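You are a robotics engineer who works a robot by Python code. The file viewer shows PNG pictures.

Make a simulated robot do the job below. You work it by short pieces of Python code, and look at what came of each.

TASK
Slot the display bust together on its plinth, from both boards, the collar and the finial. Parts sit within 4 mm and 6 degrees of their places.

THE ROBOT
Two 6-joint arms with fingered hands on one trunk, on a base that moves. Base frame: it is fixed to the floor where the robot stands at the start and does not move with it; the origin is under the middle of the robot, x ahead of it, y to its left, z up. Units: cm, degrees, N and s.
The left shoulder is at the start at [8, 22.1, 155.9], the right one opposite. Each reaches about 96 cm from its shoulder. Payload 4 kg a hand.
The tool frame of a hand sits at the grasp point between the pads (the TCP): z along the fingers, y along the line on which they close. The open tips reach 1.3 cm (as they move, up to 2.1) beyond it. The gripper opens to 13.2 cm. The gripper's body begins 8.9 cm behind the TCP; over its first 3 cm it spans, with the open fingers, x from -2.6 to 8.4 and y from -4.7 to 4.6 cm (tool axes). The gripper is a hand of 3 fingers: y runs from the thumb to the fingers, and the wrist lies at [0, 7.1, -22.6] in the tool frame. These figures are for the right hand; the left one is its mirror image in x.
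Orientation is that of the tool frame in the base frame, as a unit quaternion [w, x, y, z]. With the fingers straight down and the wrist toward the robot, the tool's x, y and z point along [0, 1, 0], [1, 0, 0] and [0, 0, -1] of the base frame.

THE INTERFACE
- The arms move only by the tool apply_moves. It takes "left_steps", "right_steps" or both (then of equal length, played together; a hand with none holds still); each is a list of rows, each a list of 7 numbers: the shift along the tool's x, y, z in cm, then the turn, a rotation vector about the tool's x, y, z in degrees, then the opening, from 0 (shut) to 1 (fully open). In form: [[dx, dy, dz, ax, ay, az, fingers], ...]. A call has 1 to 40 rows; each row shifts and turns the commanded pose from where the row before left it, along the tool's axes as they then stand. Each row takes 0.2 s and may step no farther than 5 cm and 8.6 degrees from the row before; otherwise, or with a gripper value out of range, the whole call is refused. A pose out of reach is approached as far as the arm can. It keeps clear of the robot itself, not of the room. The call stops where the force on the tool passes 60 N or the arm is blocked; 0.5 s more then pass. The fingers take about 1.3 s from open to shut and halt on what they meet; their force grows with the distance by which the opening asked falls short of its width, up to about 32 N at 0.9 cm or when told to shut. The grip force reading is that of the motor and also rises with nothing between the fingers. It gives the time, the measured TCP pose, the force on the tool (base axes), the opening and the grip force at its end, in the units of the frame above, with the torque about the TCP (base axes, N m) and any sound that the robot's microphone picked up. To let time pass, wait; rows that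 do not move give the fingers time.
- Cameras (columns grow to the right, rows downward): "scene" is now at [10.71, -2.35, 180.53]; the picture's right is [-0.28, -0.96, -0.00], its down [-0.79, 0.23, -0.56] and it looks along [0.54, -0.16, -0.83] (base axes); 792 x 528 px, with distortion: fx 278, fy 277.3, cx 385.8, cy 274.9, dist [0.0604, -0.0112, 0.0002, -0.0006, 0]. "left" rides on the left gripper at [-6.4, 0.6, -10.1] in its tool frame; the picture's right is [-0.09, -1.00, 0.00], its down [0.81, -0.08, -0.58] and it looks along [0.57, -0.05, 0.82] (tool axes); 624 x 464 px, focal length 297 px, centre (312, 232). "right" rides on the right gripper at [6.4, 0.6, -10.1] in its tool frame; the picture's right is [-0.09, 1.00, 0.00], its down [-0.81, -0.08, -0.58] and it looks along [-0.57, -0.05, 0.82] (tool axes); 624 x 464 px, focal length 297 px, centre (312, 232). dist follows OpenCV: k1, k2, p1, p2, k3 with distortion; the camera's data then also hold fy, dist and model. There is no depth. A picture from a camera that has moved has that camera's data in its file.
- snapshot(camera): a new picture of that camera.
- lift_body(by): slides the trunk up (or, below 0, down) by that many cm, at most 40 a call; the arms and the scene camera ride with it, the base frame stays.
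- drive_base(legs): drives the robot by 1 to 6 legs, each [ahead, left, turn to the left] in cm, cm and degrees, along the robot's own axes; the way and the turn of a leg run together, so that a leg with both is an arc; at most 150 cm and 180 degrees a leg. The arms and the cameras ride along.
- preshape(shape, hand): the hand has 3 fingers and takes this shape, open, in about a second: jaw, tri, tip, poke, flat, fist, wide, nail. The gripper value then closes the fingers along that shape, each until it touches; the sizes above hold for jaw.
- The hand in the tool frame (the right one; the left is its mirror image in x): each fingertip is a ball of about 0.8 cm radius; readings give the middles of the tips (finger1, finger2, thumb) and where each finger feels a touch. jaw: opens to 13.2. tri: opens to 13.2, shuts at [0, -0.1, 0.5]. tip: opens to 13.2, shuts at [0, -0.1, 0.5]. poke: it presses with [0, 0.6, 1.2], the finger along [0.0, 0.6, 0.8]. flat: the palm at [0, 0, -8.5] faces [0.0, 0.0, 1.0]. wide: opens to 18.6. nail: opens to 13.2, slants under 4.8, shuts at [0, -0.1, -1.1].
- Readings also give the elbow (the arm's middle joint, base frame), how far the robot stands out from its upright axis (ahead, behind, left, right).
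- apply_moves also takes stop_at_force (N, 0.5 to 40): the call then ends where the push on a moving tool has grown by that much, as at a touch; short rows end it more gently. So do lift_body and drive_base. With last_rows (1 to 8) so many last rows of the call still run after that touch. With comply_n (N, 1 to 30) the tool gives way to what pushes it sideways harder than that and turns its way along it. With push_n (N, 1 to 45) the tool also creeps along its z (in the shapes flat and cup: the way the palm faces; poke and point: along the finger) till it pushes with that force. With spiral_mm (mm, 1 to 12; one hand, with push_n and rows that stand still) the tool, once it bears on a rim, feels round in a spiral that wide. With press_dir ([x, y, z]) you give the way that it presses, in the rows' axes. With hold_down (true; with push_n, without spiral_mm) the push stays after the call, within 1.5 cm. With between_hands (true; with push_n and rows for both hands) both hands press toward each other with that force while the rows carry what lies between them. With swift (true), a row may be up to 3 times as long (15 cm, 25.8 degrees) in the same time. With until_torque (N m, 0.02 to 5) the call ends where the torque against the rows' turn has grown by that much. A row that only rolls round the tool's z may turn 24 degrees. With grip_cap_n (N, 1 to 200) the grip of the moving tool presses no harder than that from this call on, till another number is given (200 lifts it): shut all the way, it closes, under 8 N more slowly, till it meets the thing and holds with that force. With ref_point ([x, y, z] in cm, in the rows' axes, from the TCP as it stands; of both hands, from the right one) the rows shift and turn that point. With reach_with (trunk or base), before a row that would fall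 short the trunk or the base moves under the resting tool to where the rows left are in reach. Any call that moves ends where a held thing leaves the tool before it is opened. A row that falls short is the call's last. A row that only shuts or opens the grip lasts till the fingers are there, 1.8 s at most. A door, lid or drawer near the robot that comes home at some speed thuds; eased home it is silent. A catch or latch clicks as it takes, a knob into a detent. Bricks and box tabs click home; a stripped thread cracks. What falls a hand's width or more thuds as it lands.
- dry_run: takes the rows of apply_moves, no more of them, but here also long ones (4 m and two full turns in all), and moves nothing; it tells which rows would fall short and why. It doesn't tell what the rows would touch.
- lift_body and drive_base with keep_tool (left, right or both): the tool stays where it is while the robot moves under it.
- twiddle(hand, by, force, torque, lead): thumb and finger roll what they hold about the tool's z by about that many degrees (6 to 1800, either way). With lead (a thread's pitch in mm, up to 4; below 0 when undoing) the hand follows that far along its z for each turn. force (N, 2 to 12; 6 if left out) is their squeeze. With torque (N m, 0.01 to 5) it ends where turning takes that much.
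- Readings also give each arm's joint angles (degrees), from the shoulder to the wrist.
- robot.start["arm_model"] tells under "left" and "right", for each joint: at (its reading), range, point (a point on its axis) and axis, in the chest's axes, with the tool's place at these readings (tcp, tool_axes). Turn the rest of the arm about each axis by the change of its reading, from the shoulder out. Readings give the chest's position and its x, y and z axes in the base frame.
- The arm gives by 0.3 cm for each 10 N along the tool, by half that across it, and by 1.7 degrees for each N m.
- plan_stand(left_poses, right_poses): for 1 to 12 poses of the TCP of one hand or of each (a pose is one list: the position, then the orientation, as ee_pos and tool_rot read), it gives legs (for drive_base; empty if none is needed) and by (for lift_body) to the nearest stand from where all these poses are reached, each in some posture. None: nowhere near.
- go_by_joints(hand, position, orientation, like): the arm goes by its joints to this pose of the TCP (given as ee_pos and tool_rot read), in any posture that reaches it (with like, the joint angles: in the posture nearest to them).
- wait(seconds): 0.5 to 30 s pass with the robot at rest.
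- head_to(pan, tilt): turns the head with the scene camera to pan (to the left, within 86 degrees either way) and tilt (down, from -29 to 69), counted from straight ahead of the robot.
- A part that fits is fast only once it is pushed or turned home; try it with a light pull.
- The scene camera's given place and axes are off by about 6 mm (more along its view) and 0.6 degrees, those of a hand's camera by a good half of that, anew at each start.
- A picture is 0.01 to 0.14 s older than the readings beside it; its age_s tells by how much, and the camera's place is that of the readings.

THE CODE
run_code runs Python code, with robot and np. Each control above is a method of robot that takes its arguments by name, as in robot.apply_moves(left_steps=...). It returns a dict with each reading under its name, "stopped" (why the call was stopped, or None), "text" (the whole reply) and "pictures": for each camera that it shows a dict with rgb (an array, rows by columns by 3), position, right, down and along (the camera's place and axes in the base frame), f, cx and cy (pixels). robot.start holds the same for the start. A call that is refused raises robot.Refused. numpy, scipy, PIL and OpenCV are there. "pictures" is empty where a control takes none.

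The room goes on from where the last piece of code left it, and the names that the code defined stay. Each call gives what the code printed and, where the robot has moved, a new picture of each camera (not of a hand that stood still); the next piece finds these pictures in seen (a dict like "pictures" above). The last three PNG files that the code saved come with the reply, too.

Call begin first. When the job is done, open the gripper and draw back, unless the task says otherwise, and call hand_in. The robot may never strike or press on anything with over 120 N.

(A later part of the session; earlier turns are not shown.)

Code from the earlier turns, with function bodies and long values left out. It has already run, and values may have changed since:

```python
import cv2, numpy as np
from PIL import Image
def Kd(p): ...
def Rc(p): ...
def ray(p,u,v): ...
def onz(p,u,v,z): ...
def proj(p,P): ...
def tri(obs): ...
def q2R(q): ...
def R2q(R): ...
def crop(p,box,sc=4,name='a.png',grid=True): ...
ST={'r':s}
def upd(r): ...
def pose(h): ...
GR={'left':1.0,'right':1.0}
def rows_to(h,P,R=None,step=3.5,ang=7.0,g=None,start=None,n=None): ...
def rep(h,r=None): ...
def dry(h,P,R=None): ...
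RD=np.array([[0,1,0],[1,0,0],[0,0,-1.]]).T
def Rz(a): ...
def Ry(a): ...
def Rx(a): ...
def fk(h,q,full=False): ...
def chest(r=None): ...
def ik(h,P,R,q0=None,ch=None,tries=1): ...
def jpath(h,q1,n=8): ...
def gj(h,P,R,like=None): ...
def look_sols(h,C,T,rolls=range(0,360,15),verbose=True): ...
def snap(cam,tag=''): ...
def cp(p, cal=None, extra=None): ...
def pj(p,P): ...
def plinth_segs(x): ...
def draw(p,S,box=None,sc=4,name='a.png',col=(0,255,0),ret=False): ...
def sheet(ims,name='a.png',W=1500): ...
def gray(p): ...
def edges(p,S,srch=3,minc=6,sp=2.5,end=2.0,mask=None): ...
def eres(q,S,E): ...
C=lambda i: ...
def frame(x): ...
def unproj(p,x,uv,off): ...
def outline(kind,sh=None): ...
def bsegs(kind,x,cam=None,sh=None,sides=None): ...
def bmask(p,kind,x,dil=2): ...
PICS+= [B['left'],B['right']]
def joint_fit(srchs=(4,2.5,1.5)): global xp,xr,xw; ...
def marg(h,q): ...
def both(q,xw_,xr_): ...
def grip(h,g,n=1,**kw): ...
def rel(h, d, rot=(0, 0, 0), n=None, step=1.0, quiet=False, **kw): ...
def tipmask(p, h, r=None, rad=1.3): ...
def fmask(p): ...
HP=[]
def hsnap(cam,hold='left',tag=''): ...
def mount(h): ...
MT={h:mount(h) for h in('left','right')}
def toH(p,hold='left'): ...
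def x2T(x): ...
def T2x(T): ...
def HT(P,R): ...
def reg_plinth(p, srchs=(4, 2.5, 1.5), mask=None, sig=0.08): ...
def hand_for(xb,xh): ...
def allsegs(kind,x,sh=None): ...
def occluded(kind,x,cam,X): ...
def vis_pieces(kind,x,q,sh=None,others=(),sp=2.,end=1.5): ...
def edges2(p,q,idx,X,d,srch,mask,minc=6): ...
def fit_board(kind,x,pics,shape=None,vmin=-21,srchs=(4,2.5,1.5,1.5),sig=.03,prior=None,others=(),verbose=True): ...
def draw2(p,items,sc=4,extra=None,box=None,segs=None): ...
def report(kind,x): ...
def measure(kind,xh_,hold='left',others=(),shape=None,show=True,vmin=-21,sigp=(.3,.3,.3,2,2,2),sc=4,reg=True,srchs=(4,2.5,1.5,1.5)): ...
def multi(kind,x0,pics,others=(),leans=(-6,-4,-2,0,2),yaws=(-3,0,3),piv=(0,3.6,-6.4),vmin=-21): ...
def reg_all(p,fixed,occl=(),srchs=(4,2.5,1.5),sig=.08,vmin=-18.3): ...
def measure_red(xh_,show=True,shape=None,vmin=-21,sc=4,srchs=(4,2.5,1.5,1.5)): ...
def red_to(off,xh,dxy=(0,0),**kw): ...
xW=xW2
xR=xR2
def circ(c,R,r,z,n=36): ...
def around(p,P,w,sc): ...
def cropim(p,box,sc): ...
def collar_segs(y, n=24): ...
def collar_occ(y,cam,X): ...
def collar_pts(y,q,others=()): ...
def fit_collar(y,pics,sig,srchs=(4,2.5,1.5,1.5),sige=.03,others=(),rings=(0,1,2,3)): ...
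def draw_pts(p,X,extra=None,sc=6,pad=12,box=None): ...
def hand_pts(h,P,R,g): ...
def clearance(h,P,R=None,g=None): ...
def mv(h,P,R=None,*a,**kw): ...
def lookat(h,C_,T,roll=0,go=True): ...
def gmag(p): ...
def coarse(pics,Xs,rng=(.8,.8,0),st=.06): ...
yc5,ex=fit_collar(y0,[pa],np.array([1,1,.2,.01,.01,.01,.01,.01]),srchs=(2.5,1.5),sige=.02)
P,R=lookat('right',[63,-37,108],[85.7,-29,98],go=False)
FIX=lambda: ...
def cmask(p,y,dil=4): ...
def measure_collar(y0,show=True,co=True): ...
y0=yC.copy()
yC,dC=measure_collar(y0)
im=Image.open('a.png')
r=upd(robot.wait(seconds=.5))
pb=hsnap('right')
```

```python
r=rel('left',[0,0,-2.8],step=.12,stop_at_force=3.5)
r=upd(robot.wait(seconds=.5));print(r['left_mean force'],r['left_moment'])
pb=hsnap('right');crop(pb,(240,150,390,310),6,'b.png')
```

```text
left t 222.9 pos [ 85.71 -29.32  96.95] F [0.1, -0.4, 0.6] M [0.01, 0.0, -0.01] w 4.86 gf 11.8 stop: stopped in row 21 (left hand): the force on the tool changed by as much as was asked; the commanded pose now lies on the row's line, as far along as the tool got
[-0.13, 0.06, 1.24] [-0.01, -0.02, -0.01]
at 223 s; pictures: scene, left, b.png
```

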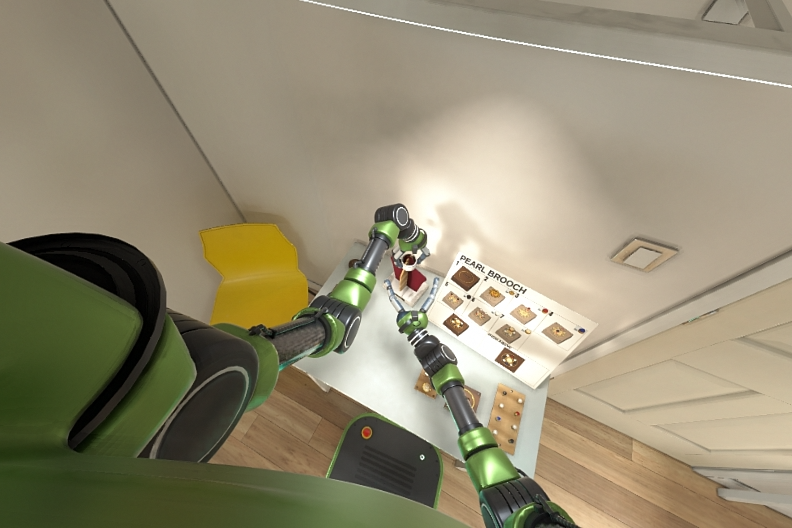

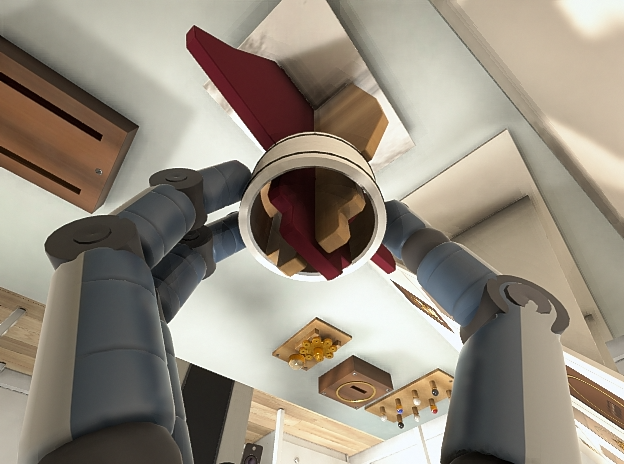

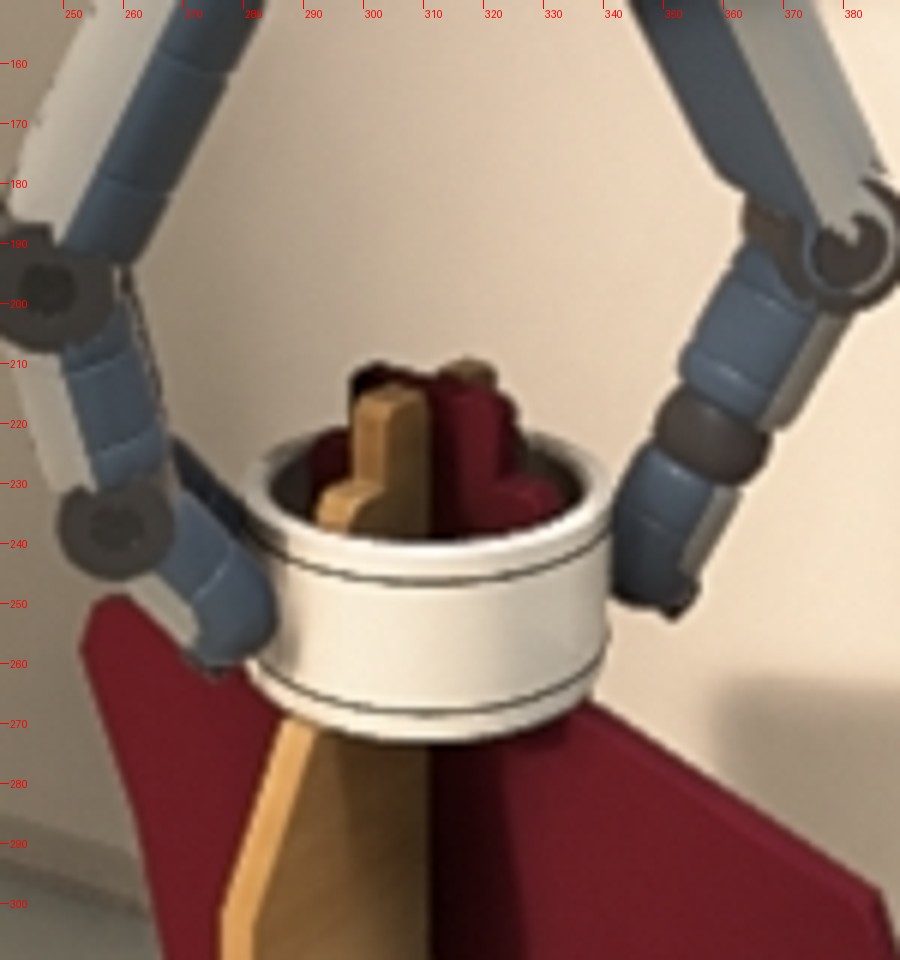

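```python
r=upd(robot.apply_moves(left_steps=[[0,0,0,0,0,0,g] for g in(.34,.38,.42,.47,.52,.56)]));GR['left']=.56;rep('left')
rel('left',[0,0,8],step=1.2,stop_at_force=4)
pb=hsnap('right');crop(pb,(240,170,390,330),6,'b.png')
c,Rch=chest()
for dz in(0,-5,-8,-12):
    for yaw in(115,140,161):
        ch=(c+[0,0,dz],Rch)
        print(dz,yaw,[(np.round(q).astype(int).tolist(),round(e,1)) for q,e in (ik('left',P,Rz(yaw)@RD,ch=ch) for P in([88.8,-5.3,80.5],[85.7,-29.1,106]))])
```

```text
left t 225.5 pos [ 85.6  -29.18  96.86] F [0.1, -0.5, 0.1] M [0.0, -0.01, 0.02] w 7.18 gf 0.1 stop: None
left t 229.4 pos [ 85.61 -29.39 104.94] F [0.4, 0.5, 0.7] M [-0.02, 0.0, 0.02] w 7.18 gf 0.0 stop: None
0 115 [([20, 44, 0, 12, 47, -57, 67], np.float64(6.6)), ([-1, 29, 0, 79, 35, -88, 121], np.float64(0.0))]
0 140 [([20, 43, 0, 12, 53, -42, 83], np.float64(4.8)), ([-4, 25, 0, 85, 23, -77, 145], np.float64(0.0))]
0 161 [([18, 43, 0, 12, 52, -29, 101], np.float64(3.6)), ([-6, 23, 0, 88, 9, -72, 167], np.float64(0.0))]
-5 115 [([21, 48, 0, 12, 46, -61, 71], np.float64(3.9)), ([-1, 31, 0, 84, 35, -94, 125], np.float64(0.0))]
-5 140 [([20, 47, 0, 12, 49, -46, 88], np.float64(2.0)), ([-4, 27, 0, 90, 23, -84, 148], np.float64(0.0))]
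-5 161 [([19, 46, 0, 12, 46, -33, 108], np.float64(0.7)), ([-6, 26, 0, 93, 8, -79, 168], np.float64(0.0))]
-8 115 [([21, 50, 0, 12, 45, -64, 73], np.float64(2.5)), ([-1, 32, 0, 87, 35, -97, 128], np.float64(0.0))]
-8 140 [([20, 49, 0, 12, 47, -49, 91], np.float64(0.4)), ([-4, 29, 0, 93, 22, -88, 149], np.float64(0.0))]
-8 161 [([19, 39, 0, 32, 35, -43, 122], np.float64(0.0)), ([-6, 27, 0, 95, 8, -83, 169], np.float64(0.0))]
-12 115 [([21, 53, 0, 12, 43, -68, 76], np.float64(0.6)), ([-2, 35, 0, 89, 36, -101, 131], np.float64(0.0))]
-12 140 [([20, 40, 0, 37, 40, -61, 105], np.float64(0.0)), ([-4, 32, 0, 95, 22, -93, 151], np.float64(0.0))]
-12 161 [([19, 34, 0, 47, 30, -52, 130], np.float64(0.0)), ([-6, 30, 0, 98, 8, -89, 170], np.float64(0.0))]
at 229 s; pictures: scene, left, b.png
```

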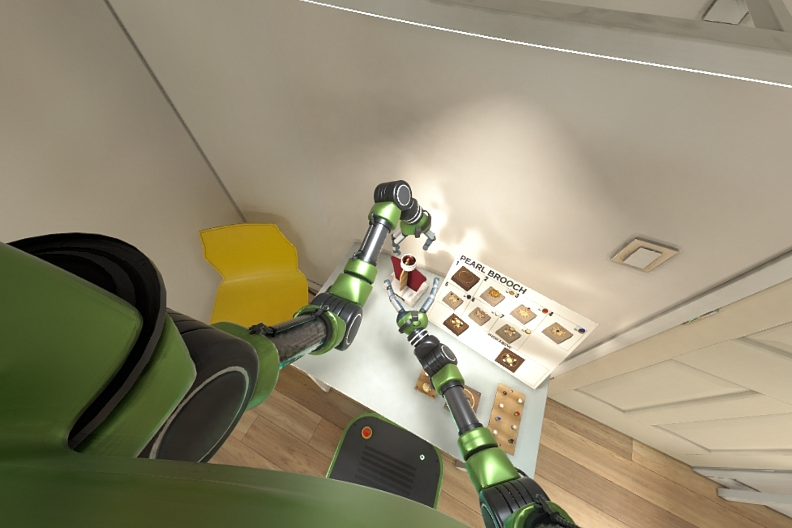

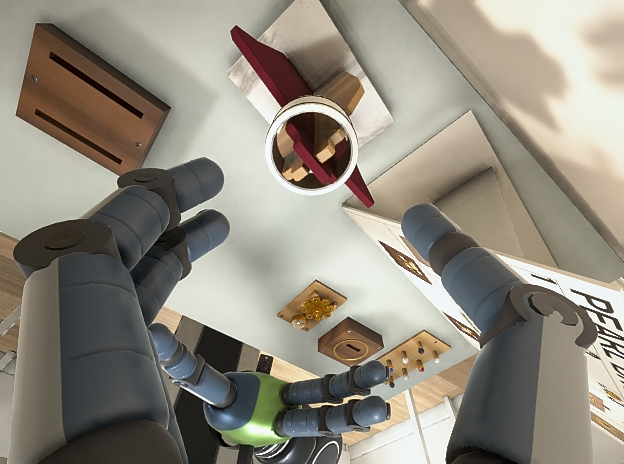

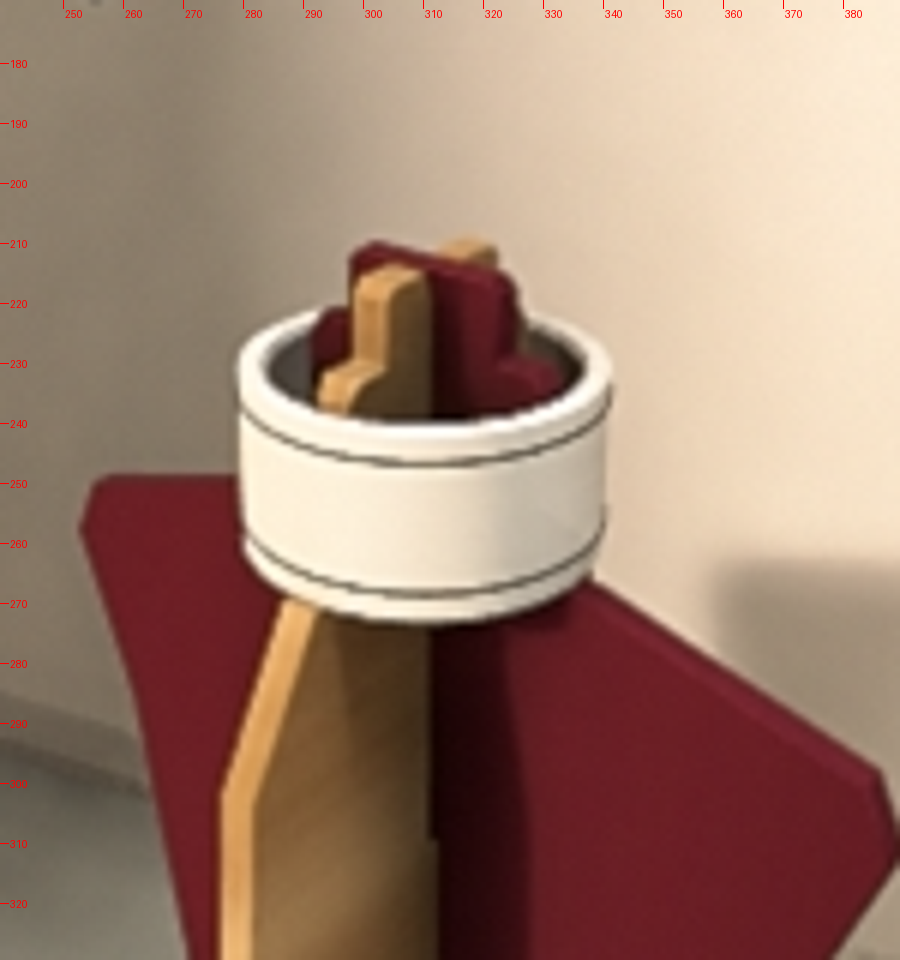

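```python
Rf=Rz(150)@RD
mv('left',[87.5,-7,107],Rf,step=2.5,g=.4)
p,Rr=pose('right');mv('right',p+[-9,0,4],Rr)
r=upd(robot.lift_body(by=-11));rep('left');rep('right')
mv('left',[88.7,-5.4,88],Rf,step=1.5,stop_at_force=5)
upd(robot.wait(seconds=.5));pa=hsnap('left');pb=hsnap('right');print(ST['r']['left_joint angles'])
crop(pa,(240,90,390,240),6,'a.png')
```

```text
left t 232.8 pos [ 87.77  -6.96 107.06] F [0.6, 1.1, -0.8] M [0.02, 0.0, 0.0] w 5.28 gf 0.0 stop: None
right t 234.8 pos [ 64.66 -33.39 107.68] F [-0.6, 0.1, 0.2] M [0.04, 0.01, 0.01] w 13.19 gf 0.0 stop: None
left t 236.6 pos [87.81 -7.03 96.28] F [0.3, 0.3, 0.0] M [-0.03, -0.03, -0.01] w 5.28 gf 0.3 stop: None
right t 236.6 pos [ 64.56 -33.48  96.69] F [0.1, -0.7, 0.4] M [-0.04, 0.0, 0.02] w 13.19 gf 0.2 stop: None
left t 240.7 pos [88.79 -5.37 87.86] F [0.5, 0.3, 0.0] M [0.0, 0.01, -0.02] w 5.28 gf 0.1 stop: None
[19.5, 33.3, 0.0, 59.9, 31.6, -67.9, 124.7]
at 241 s; pictures: scene, right, left, a.png
```

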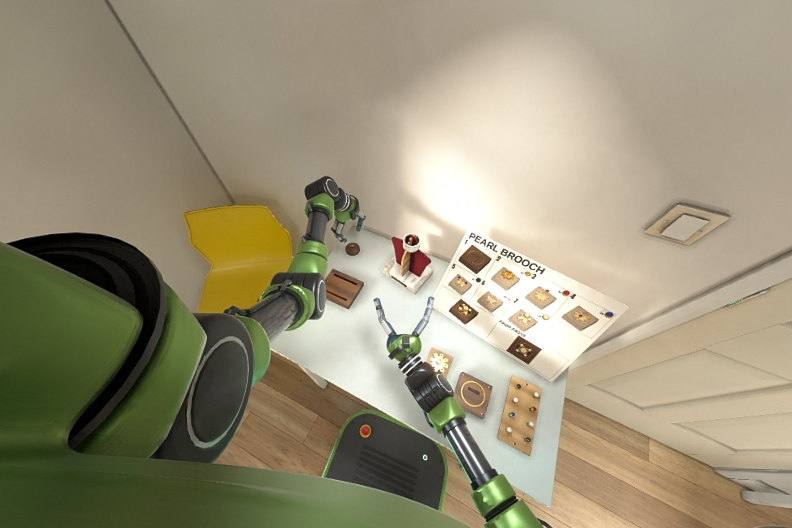

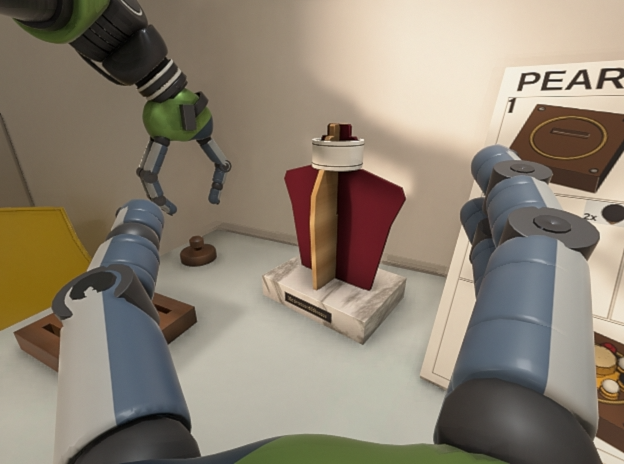

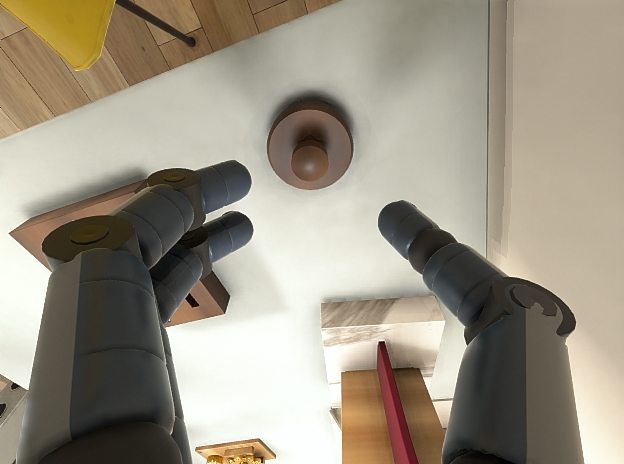

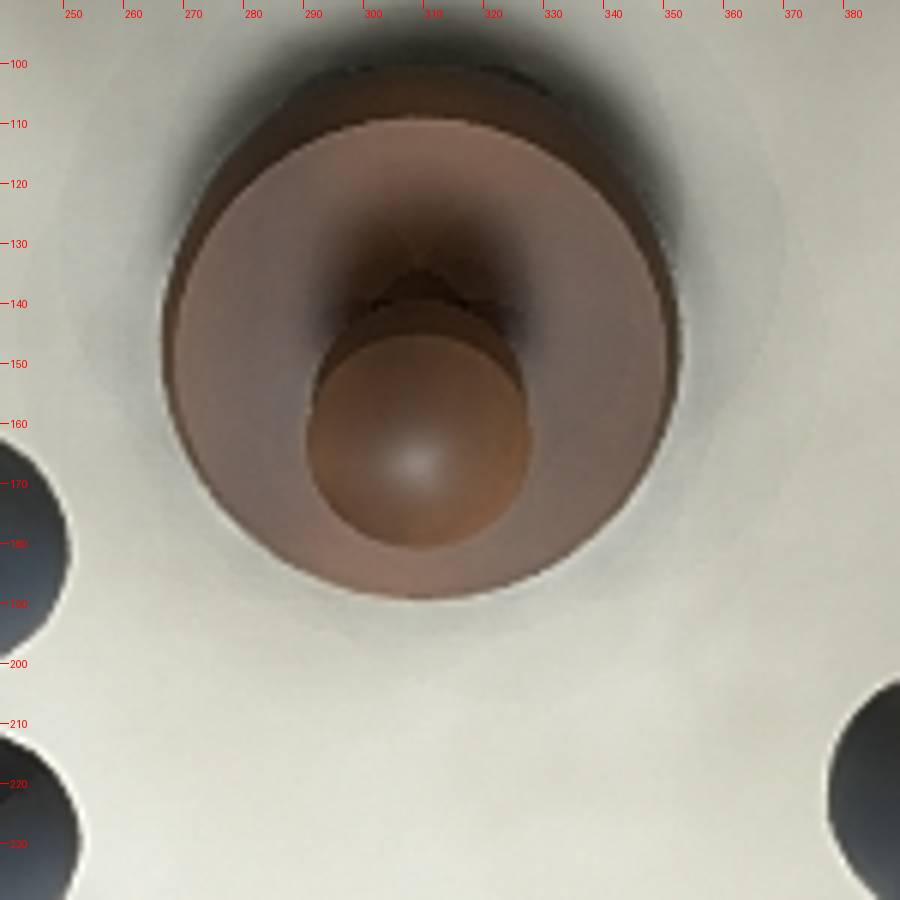

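```python
# profile (r,z) from the bottom up
PF=np.array([[2.6,0],[2.8,.3],[2.8,1.2],[2.65,1.5],[.9,2.0],[.7,2.2],[1.0,2.5],[1.1,3.4],[.7,3.8],[0.01,3.95]])
def rev_sil(c,R,pf,cam,n=72):
    # visible outline points of a body of revolution, as 3D points with tangents
    a=np.linspace(0,2*np.pi,n,endpoint=False);U=np.c_[np.cos(a),np.sin(a)]
    return np.array([np.c_[r*U,np.full(n,z)]@R.T+c for r,z in pf])
def rev_mask(q,c,R,pf,box,ss=6):
    X=rev_sil(c,R,pf,None,48);uv=(pj(q,X.reshape(-1,3)).reshape(len(pf),-1,2)-box[:2]+.5)*ss-.5
    m=np.zeros(((box[3]-box[1])*ss,(box[2]-box[0])*ss),np.uint8)
    for i in range(len(pf)-1): cv2.fillConvexPoly(m,cv2.convexHull(np.round(np.vstack(uv[i:i+2])*16).astype(np.int32)),255,cv2.LINE_AA,4)
    return m
def show_rev(p,c,R,pf,sc=8,pad=14,extra=None,rings=()):
    q=cp(p,None,extra);X=rev_sil(c,R,pf,None);uv=pj(q,X.reshape(-1,3));box=(int(uv[:,0].min()-pad),int(uv[:,1].min()-pad),int(uv[:,0].max()+pad),int(uv[:,1].max()+pad))
    im=np.array(draw(q,np.zeros((0,2,3)),box,sc,ret=True));m=rev_mask(q,c,R,pf,box,sc)
    cs,_=cv2.findContours((m>128).astype(np.uint8),cv2.RETR_EXTERNAL,cv2.CHAIN_APPROX_NONE)
    for c_ in cs:
        for u,v in c_[::5,0]: im[v,u]=(0,255,0)
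    for i in rings:
        for u,v in (pj(q,X[i])-box[:2]+.5)*sc: im[int(v)-1:int(v)+1,int(u)-1:int(u)+1]=(255,0,0)
    return Image.fromarray(im)
print(tri([(cp(pa),309.5,165),(cp(pb),196.5,238.5)]),onz(cp(pa),309.3,150.5,79.5))
cf=onz(cp(pa),309.3,151.5,79.5);cf[2]=78.0
sheet([show_rev(p,cf,np.eye(3),PF,sc=s_,rings=(3,7)) for p,s_ in((pa,5),(pb,10),(HP[17],10),(PICS[10],7))])
```

```text
(array([88.34, -5.78, 81.24]), array([0.09, 0.09])) [88.36 -5.46 79.5 ]
at 241 s; pictures: a.png
```

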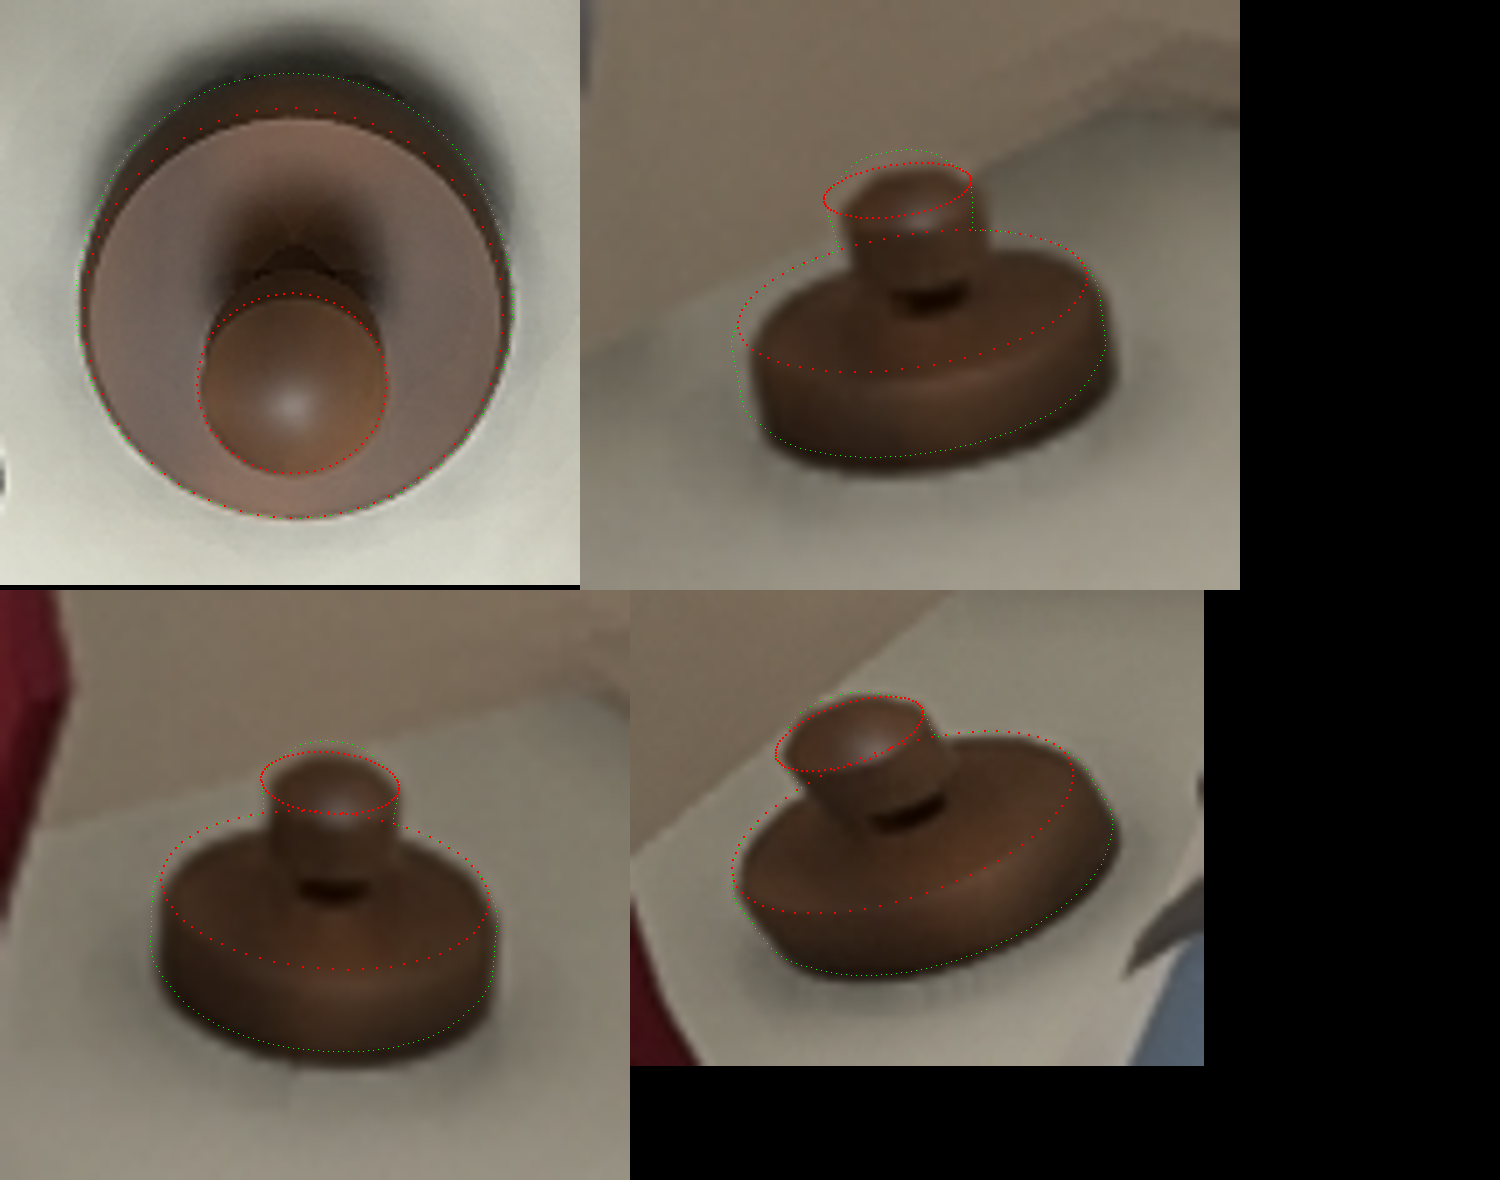

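```python
tc=pa['position']-pa['tR']@MT['left'][0];print(tc,pose('left')[0])
cf=np.array([88.33,-5.58,77.95])
rel('left',[cf[0]-tc[0],cf[1]-tc[1],0],n=2)
r=grip('left',.53,3)
r=rel('left',[0,0,-5.5],step=1,stop_at_force=4)
upd(robot.wait(seconds=.5));pa=hsnap('left');print(pa['position']-pa['tR']@MT['left'][0])
sheet([show_rev(pa,cf,np.eye(3),PF,sc=5,rings=(3,7))])
```

```text
[88.81 -5.38 87.89] [88.81 -5.38 87.87]
left t 241.9 pos [88.26 -5.55 87.86] F [0.2, -0.3, 0.7] M [-0.01, 0.03, 0.03] w 5.28 gf 0.1 stop: None
left t 243.1 pos [88.27 -5.56 87.86] F [-0.4, 0.3, -0.5] M [0.03, 0.01, 0.01] w 6.9 gf 0.0 stop: None
[[-1.16, 4.19, 0.5], [1.25, 4.29, 0.52], [-0.05, -4.39, 0.47]] {}
left t 245.8 pos [88.28 -5.44 82.41] F [-0.6, -0.8, -0.8] M [0.03, 0.0, 0.0] w 6.9 gf 0.1 stop: None
[88.31 -5.49 82.4 ]
at 246 s; pictures: scene, left, a.png
```

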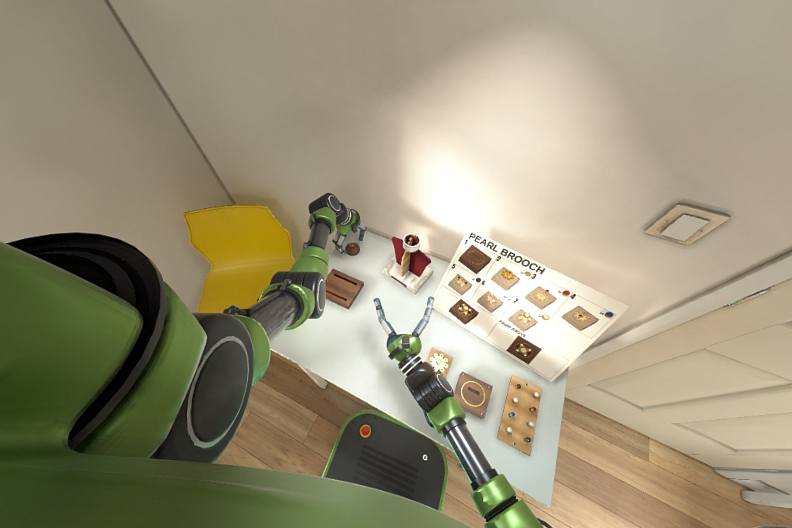

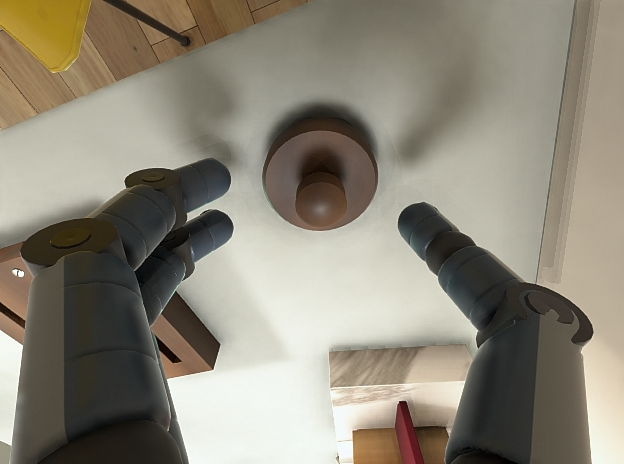

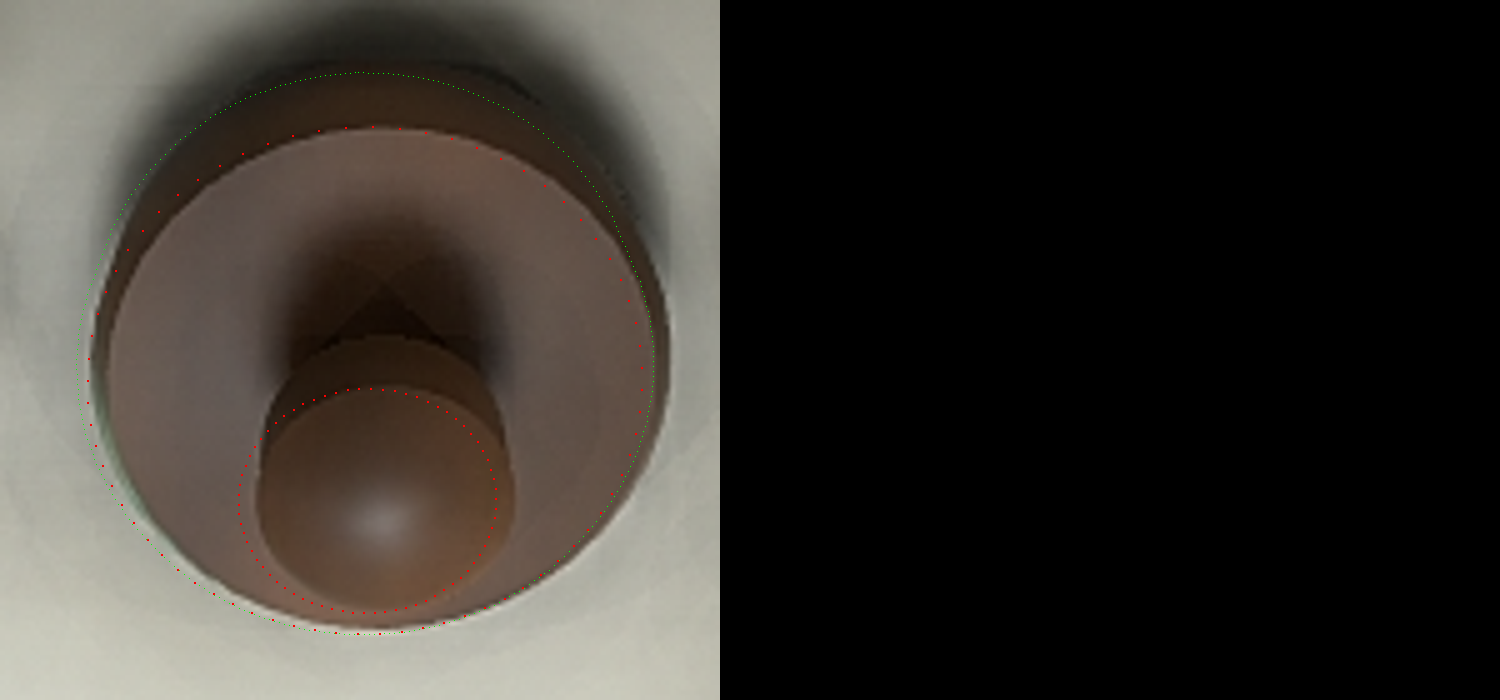

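```python
rel('left',[.22,-.15,0],n=1)
r=rel('left',[0,0,-2.3],step=.4,stop_at_force=3)
r=rel('left',[0,0,-.8],step=.08,stop_at_force=2.5)
r=upd(robot.wait(seconds=.5));print(r['left_mean force'],r['left_fingertips'],r.get('left_touch'))
pb=hsnap('right');crop(pb,(150,200,250,290),9,'a.png')
```

```text
left t 246.9 pos [88.36 -5.53 82.3 ] F [-0.6, 1.4, -0.2] M [0.0, 0.03, 0.01] w 6.9 gf 0.0 stop: None
left t 248.6 pos [88.59 -5.72 80.16] F [-0.1, -0.1, -0.3] M [-0.01, -0.02, -0.01] w 6.9 gf 0.0 stop: None
left t 251.1 pos [88.44 -5.67 79.38] F [-0.3, -1.1, 2.3] M [0.01, 0.05, -0.02] w 6.9 gf 0.1 stop: None
[-0.45, -0.99, 2.89] [[-1.24, 4.36, 0.63], [1.25, 4.29, 0.52], [-0.05, -4.39, 0.47]] [[-0.94, 4.38, 1.45], [1.34, 4.47, 1.45], None]
at 252 s; pictures: scene, left, a.png
```

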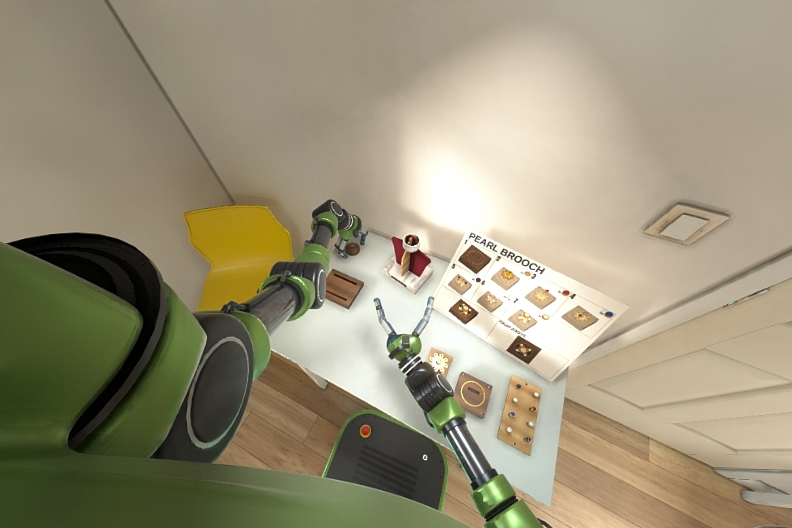

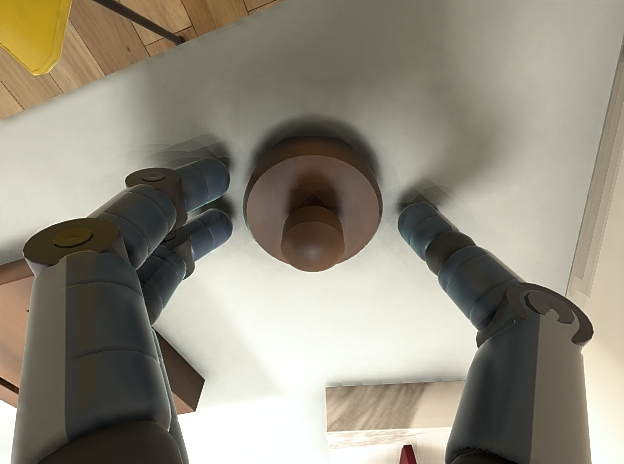

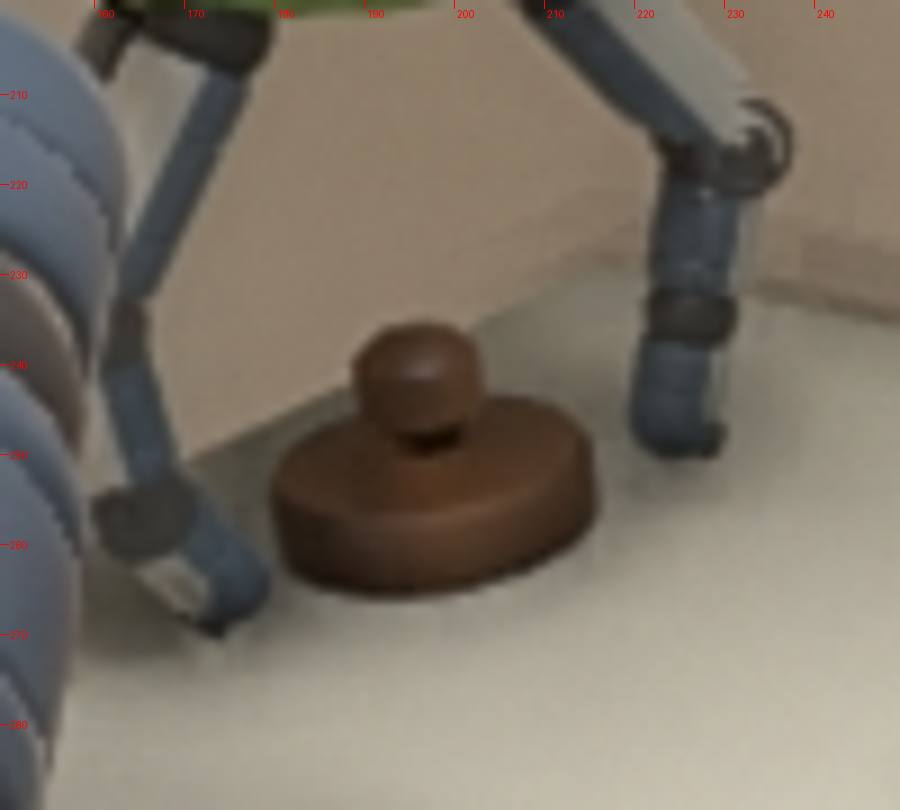

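```python
rel('left',[0,0,.16],n=1)
r=upd(robot.apply_moves(left_steps=[[0,0,0,0,0,0,g] for g in(.48,.44,.4,.36,.3)],grip_cap_n=12))
r=grip('left',0,2,grip_cap_n=12)
r=rel('left',[0,0,2],step=.4,stop_at_force=5)
r=upd(robot.wait(seconds=1));print(r['left_mean force'],r['left_fingertips'],r.get('left_touch'))
pb=hsnap('right');crop(pb,(150,190,250,280),9,'a.png')
```

```text
left t 252.2 pos [88.56 -5.84 79.45] F [1.0, 1.4, 2.2] M [0.05, 0.05, 0.0] w 7.05 gf 0.1 stop: None
left t 254.6 pos [88.54 -5.85 79.42] F [0.0, 0.1, -0.7] M [0.0, 0.01, -0.01] w 4.88 gf 12.3 stop: None
[[-1.24, 3.33, 0.51], [1.22, 3.19, 0.42], [-0.06, -3.19, 0.38]] {'left_touch': [[-0.97, 2.75, 0.49], [0.78, 2.73, 0.55], [-0.07, -2.6, 0.38]]}
left t 256.2 pos [88.47 -5.66 81.56] F [0.0, 0.6, -1.3] M [0.02, 0.01, -0.02] w 4.88 gf 11.5 stop: None
[0.08, -0.06, -0.22] [[-1.24, 3.33, 0.51], [1.22, 3.19, 0.42], [-0.06, -3.19, 0.38]] [[-1.0, 2.83, 0.46], [0.8, 2.77, 0.47], [-0.12, -2.6, 0.31]]
at 257 s; pictures: scene, left, a.png
```

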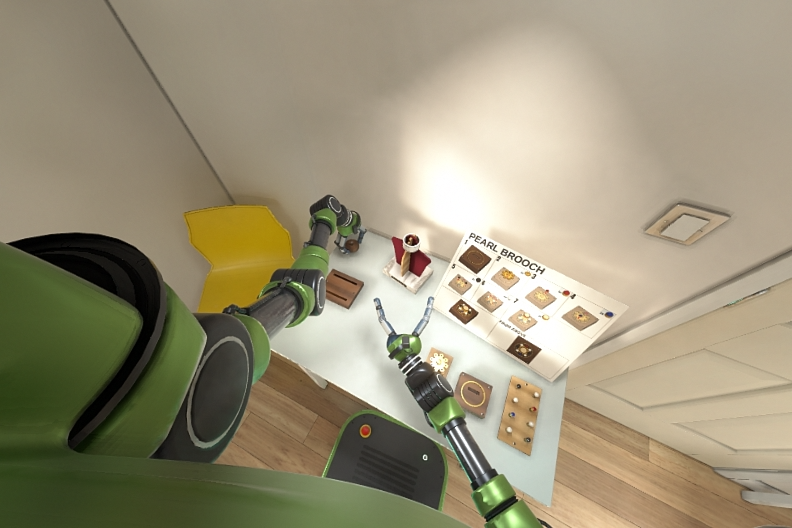

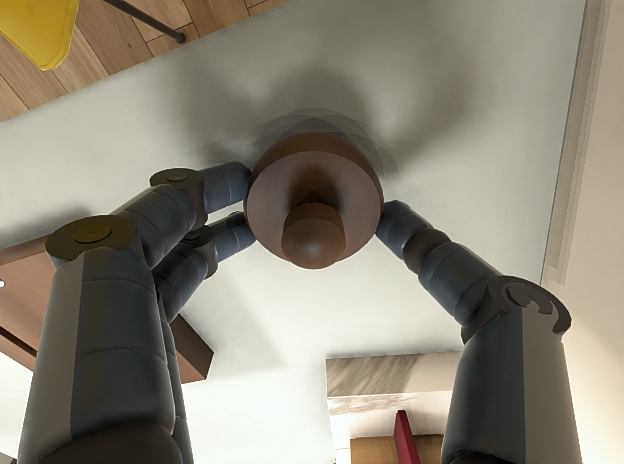

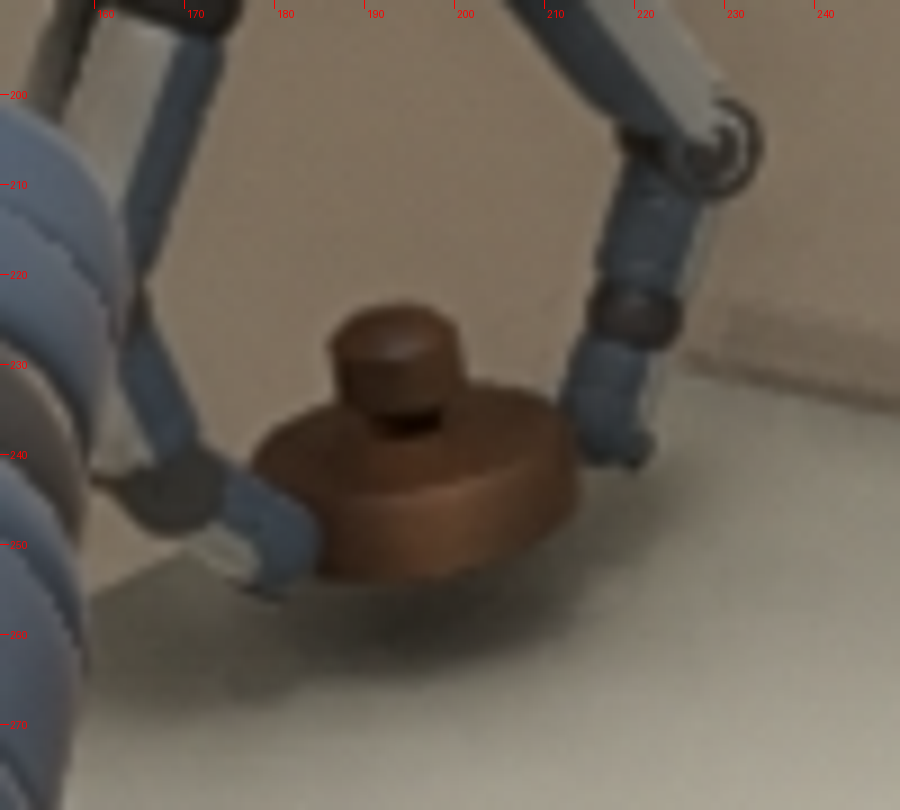

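```python
mv('left',[86,-5.7,98],Rf,step=2.5)
r=upd(robot.lift_body(by=9));rep('left');rep('right')
F=np.array([74,-14,120.]);print(ik('left',F,Rf))
for Cc in([60,-30,106],[62,-32,108]):
    print(Cc);o3=look_sols('right',Cc,F-[0,0,1.5],rolls=range(0,360,30))
print(ST['r']['right_joint angles'])
```

```text
left t 259.2 pos [85.82 -5.67 97.85] F [0.4, 0.1, 0.0] M [0.01, 0.04, 0.01] w 4.86 gf 11.9 stop: None
left t 261.1 pos [ 85.93  -5.72 106.81] F [-0.7, 0.3, -0.2] M [0.02, -0.02, 0.01] w 4.86 gf 11.8 stop: None
right t 261.1 pos [ 64.71 -33.5  105.69] F [0.2, 0.4, -0.3] M [-0.01, 0.0, 0.0] w 13.19 gf 0.1 stop: None
(array([  14.93,   22.85,    0.  ,  120.09,   28.85, -109.82,  152.92]), np.float64(2.0496804517466225e-14))
[60, -30, 106]
210 tcp [ 66.86 -21.89 111.94] z [ 0.41  0.91 -0.02] y [-0.85  0.39  0.35] [-47  -5   0 104 -42 -30 -32] margin 43
240 tcp [ 66.74 -21.86 112.05] z [0.18 0.97 0.17] y [-0.73  0.02  0.68] [-36  -2   0  98  28 -28 -78] margin 49
270 tcp [ 66.66 -21.9  112.19] z [0.03 0.91 0.41] y [-0.42 -0.37  0.83] [ -30    5    0   84   74  -43 -102] margin 63
300 tcp [ 66.65 -22.   112.32] z [-0.01  0.75  0.66] y [-0.   -0.66  0.75] [ -29   14    0   61  100  -62 -109] margin 53
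330 tcp [ 66.71 -22.12 112.42] z [0.08 0.53 0.84] y [ 0.4  -0.79  0.46] [ -33   34    0   15  119  -89 -118] margin 13
[62, -32, 108]
150 tcp [ 68.26 -22.86 113.05] z [ 0.77  0.63 -0.09] y [-0.58  0.62 -0.53] [-60   0   0  94  73  55 158] margin 14
210 tcp [ 67.99 -22.7  113.07] z [ 0.29  0.95 -0.09] y [-0.88  0.3   0.37] [-40  -3   0 107 -11 -33 -65] margin 40
240 tcp [ 67.87 -22.68 113.19] z [0.06 0.99 0.1 ] y [-0.69 -0.03  0.72] [-31   2   0  99  38 -43 -89] margin 48
270 tcp [ 67.8  -22.72 113.33] z [-0.07  0.93  0.36] y [-0.33 -0.36  0.87] [-26   9   0  83  69 -57 -97] margin 58
300 tcp [ 67.81 -22.81 113.47] z [-0.08  0.78  0.62] y [ 0.12 -0.61  0.79] [ -26   17    0   61   92  -72 -100] margin 43
330 tcp [ 67.89 -22.92 113.57] z [0.05 0.59 0.81] y [ 0.52 -0.7   0.48] [ -30   31    0   27  111  -91 -103] margin 24
[-45.1, -16.0, 0.0, 91.7, 144.3, -25.1, -67.6]
at 261 s; pictures: scene, right, left
```

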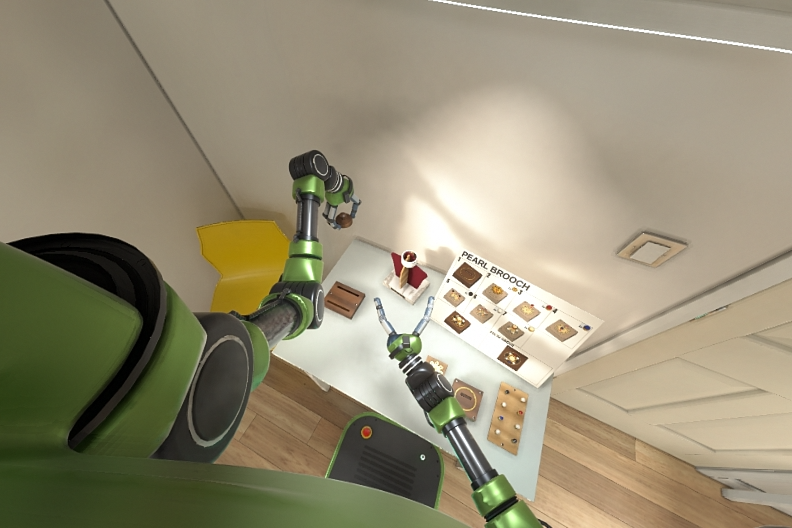

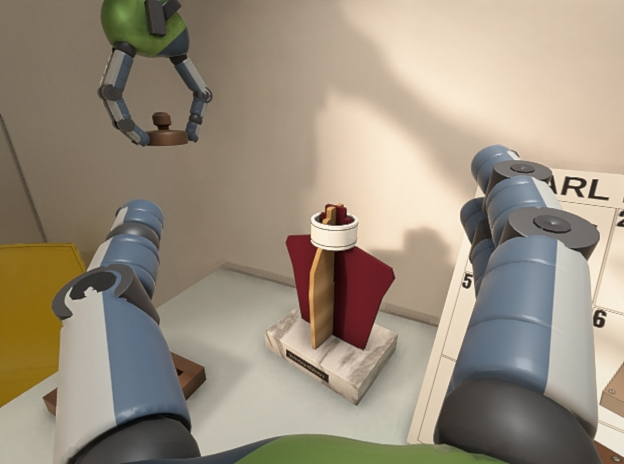

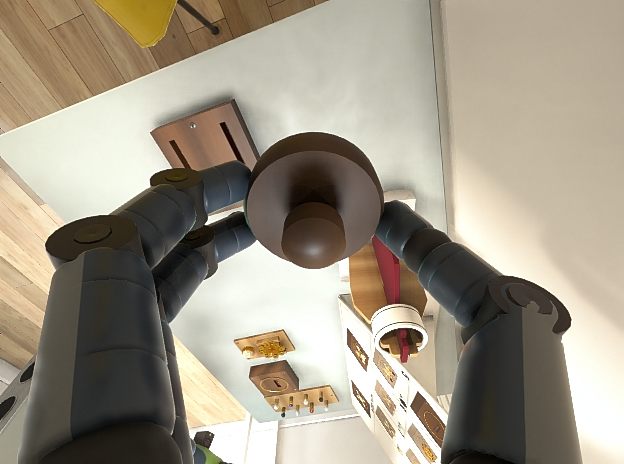

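```python
F=np.array([76,-12,120.])
mv('left',F,Rf,step=2.5)
P,R=lookat('right',[60,-29,105],F-[0,0,1.5],roll=285,go=False);print(clearance('right',P,R))
d=dry('right',P,R)
if 'every row' in d['text']:
    mv('right',P,R,ang=6)
    upd(robot.wait(seconds=.5))
    pu=hsnap('right');crop(pu,(262,182,362,282),9,'a.png')
```

```text
left t 263.3 pos [ 75.9  -12.   120.12] F [0.8, 0.5, -0.3] M [-0.04, -0.04, 0.01] w 4.86 gf 12.2 stop: None
tcp [ 66.96 -21.16 111.18] z [0.03 0.84 0.54] [ -30.    9.    0.   71.   90.  -49. -108.] 0.0 tips [ 65.23 -24.63 117.62] [ 68.73 -16.85 105.28]
12.562911251560692
every row is in reach
right fingertips at the last pose, as now bent (base frame): [[64.2, -24.2, 117.3], [66.5, -24.6, 117.8], [68.8, -16.8, 105.2]]
right t 267.0 pos [ 67.14 -20.98 111.24] F [-0.5, 0.6, 0.3] M [-0.01, 0.0, 0.03] w 13.19 gf 0.1 stop: None
at 267 s; pictures: scene, right, left, a.png
```

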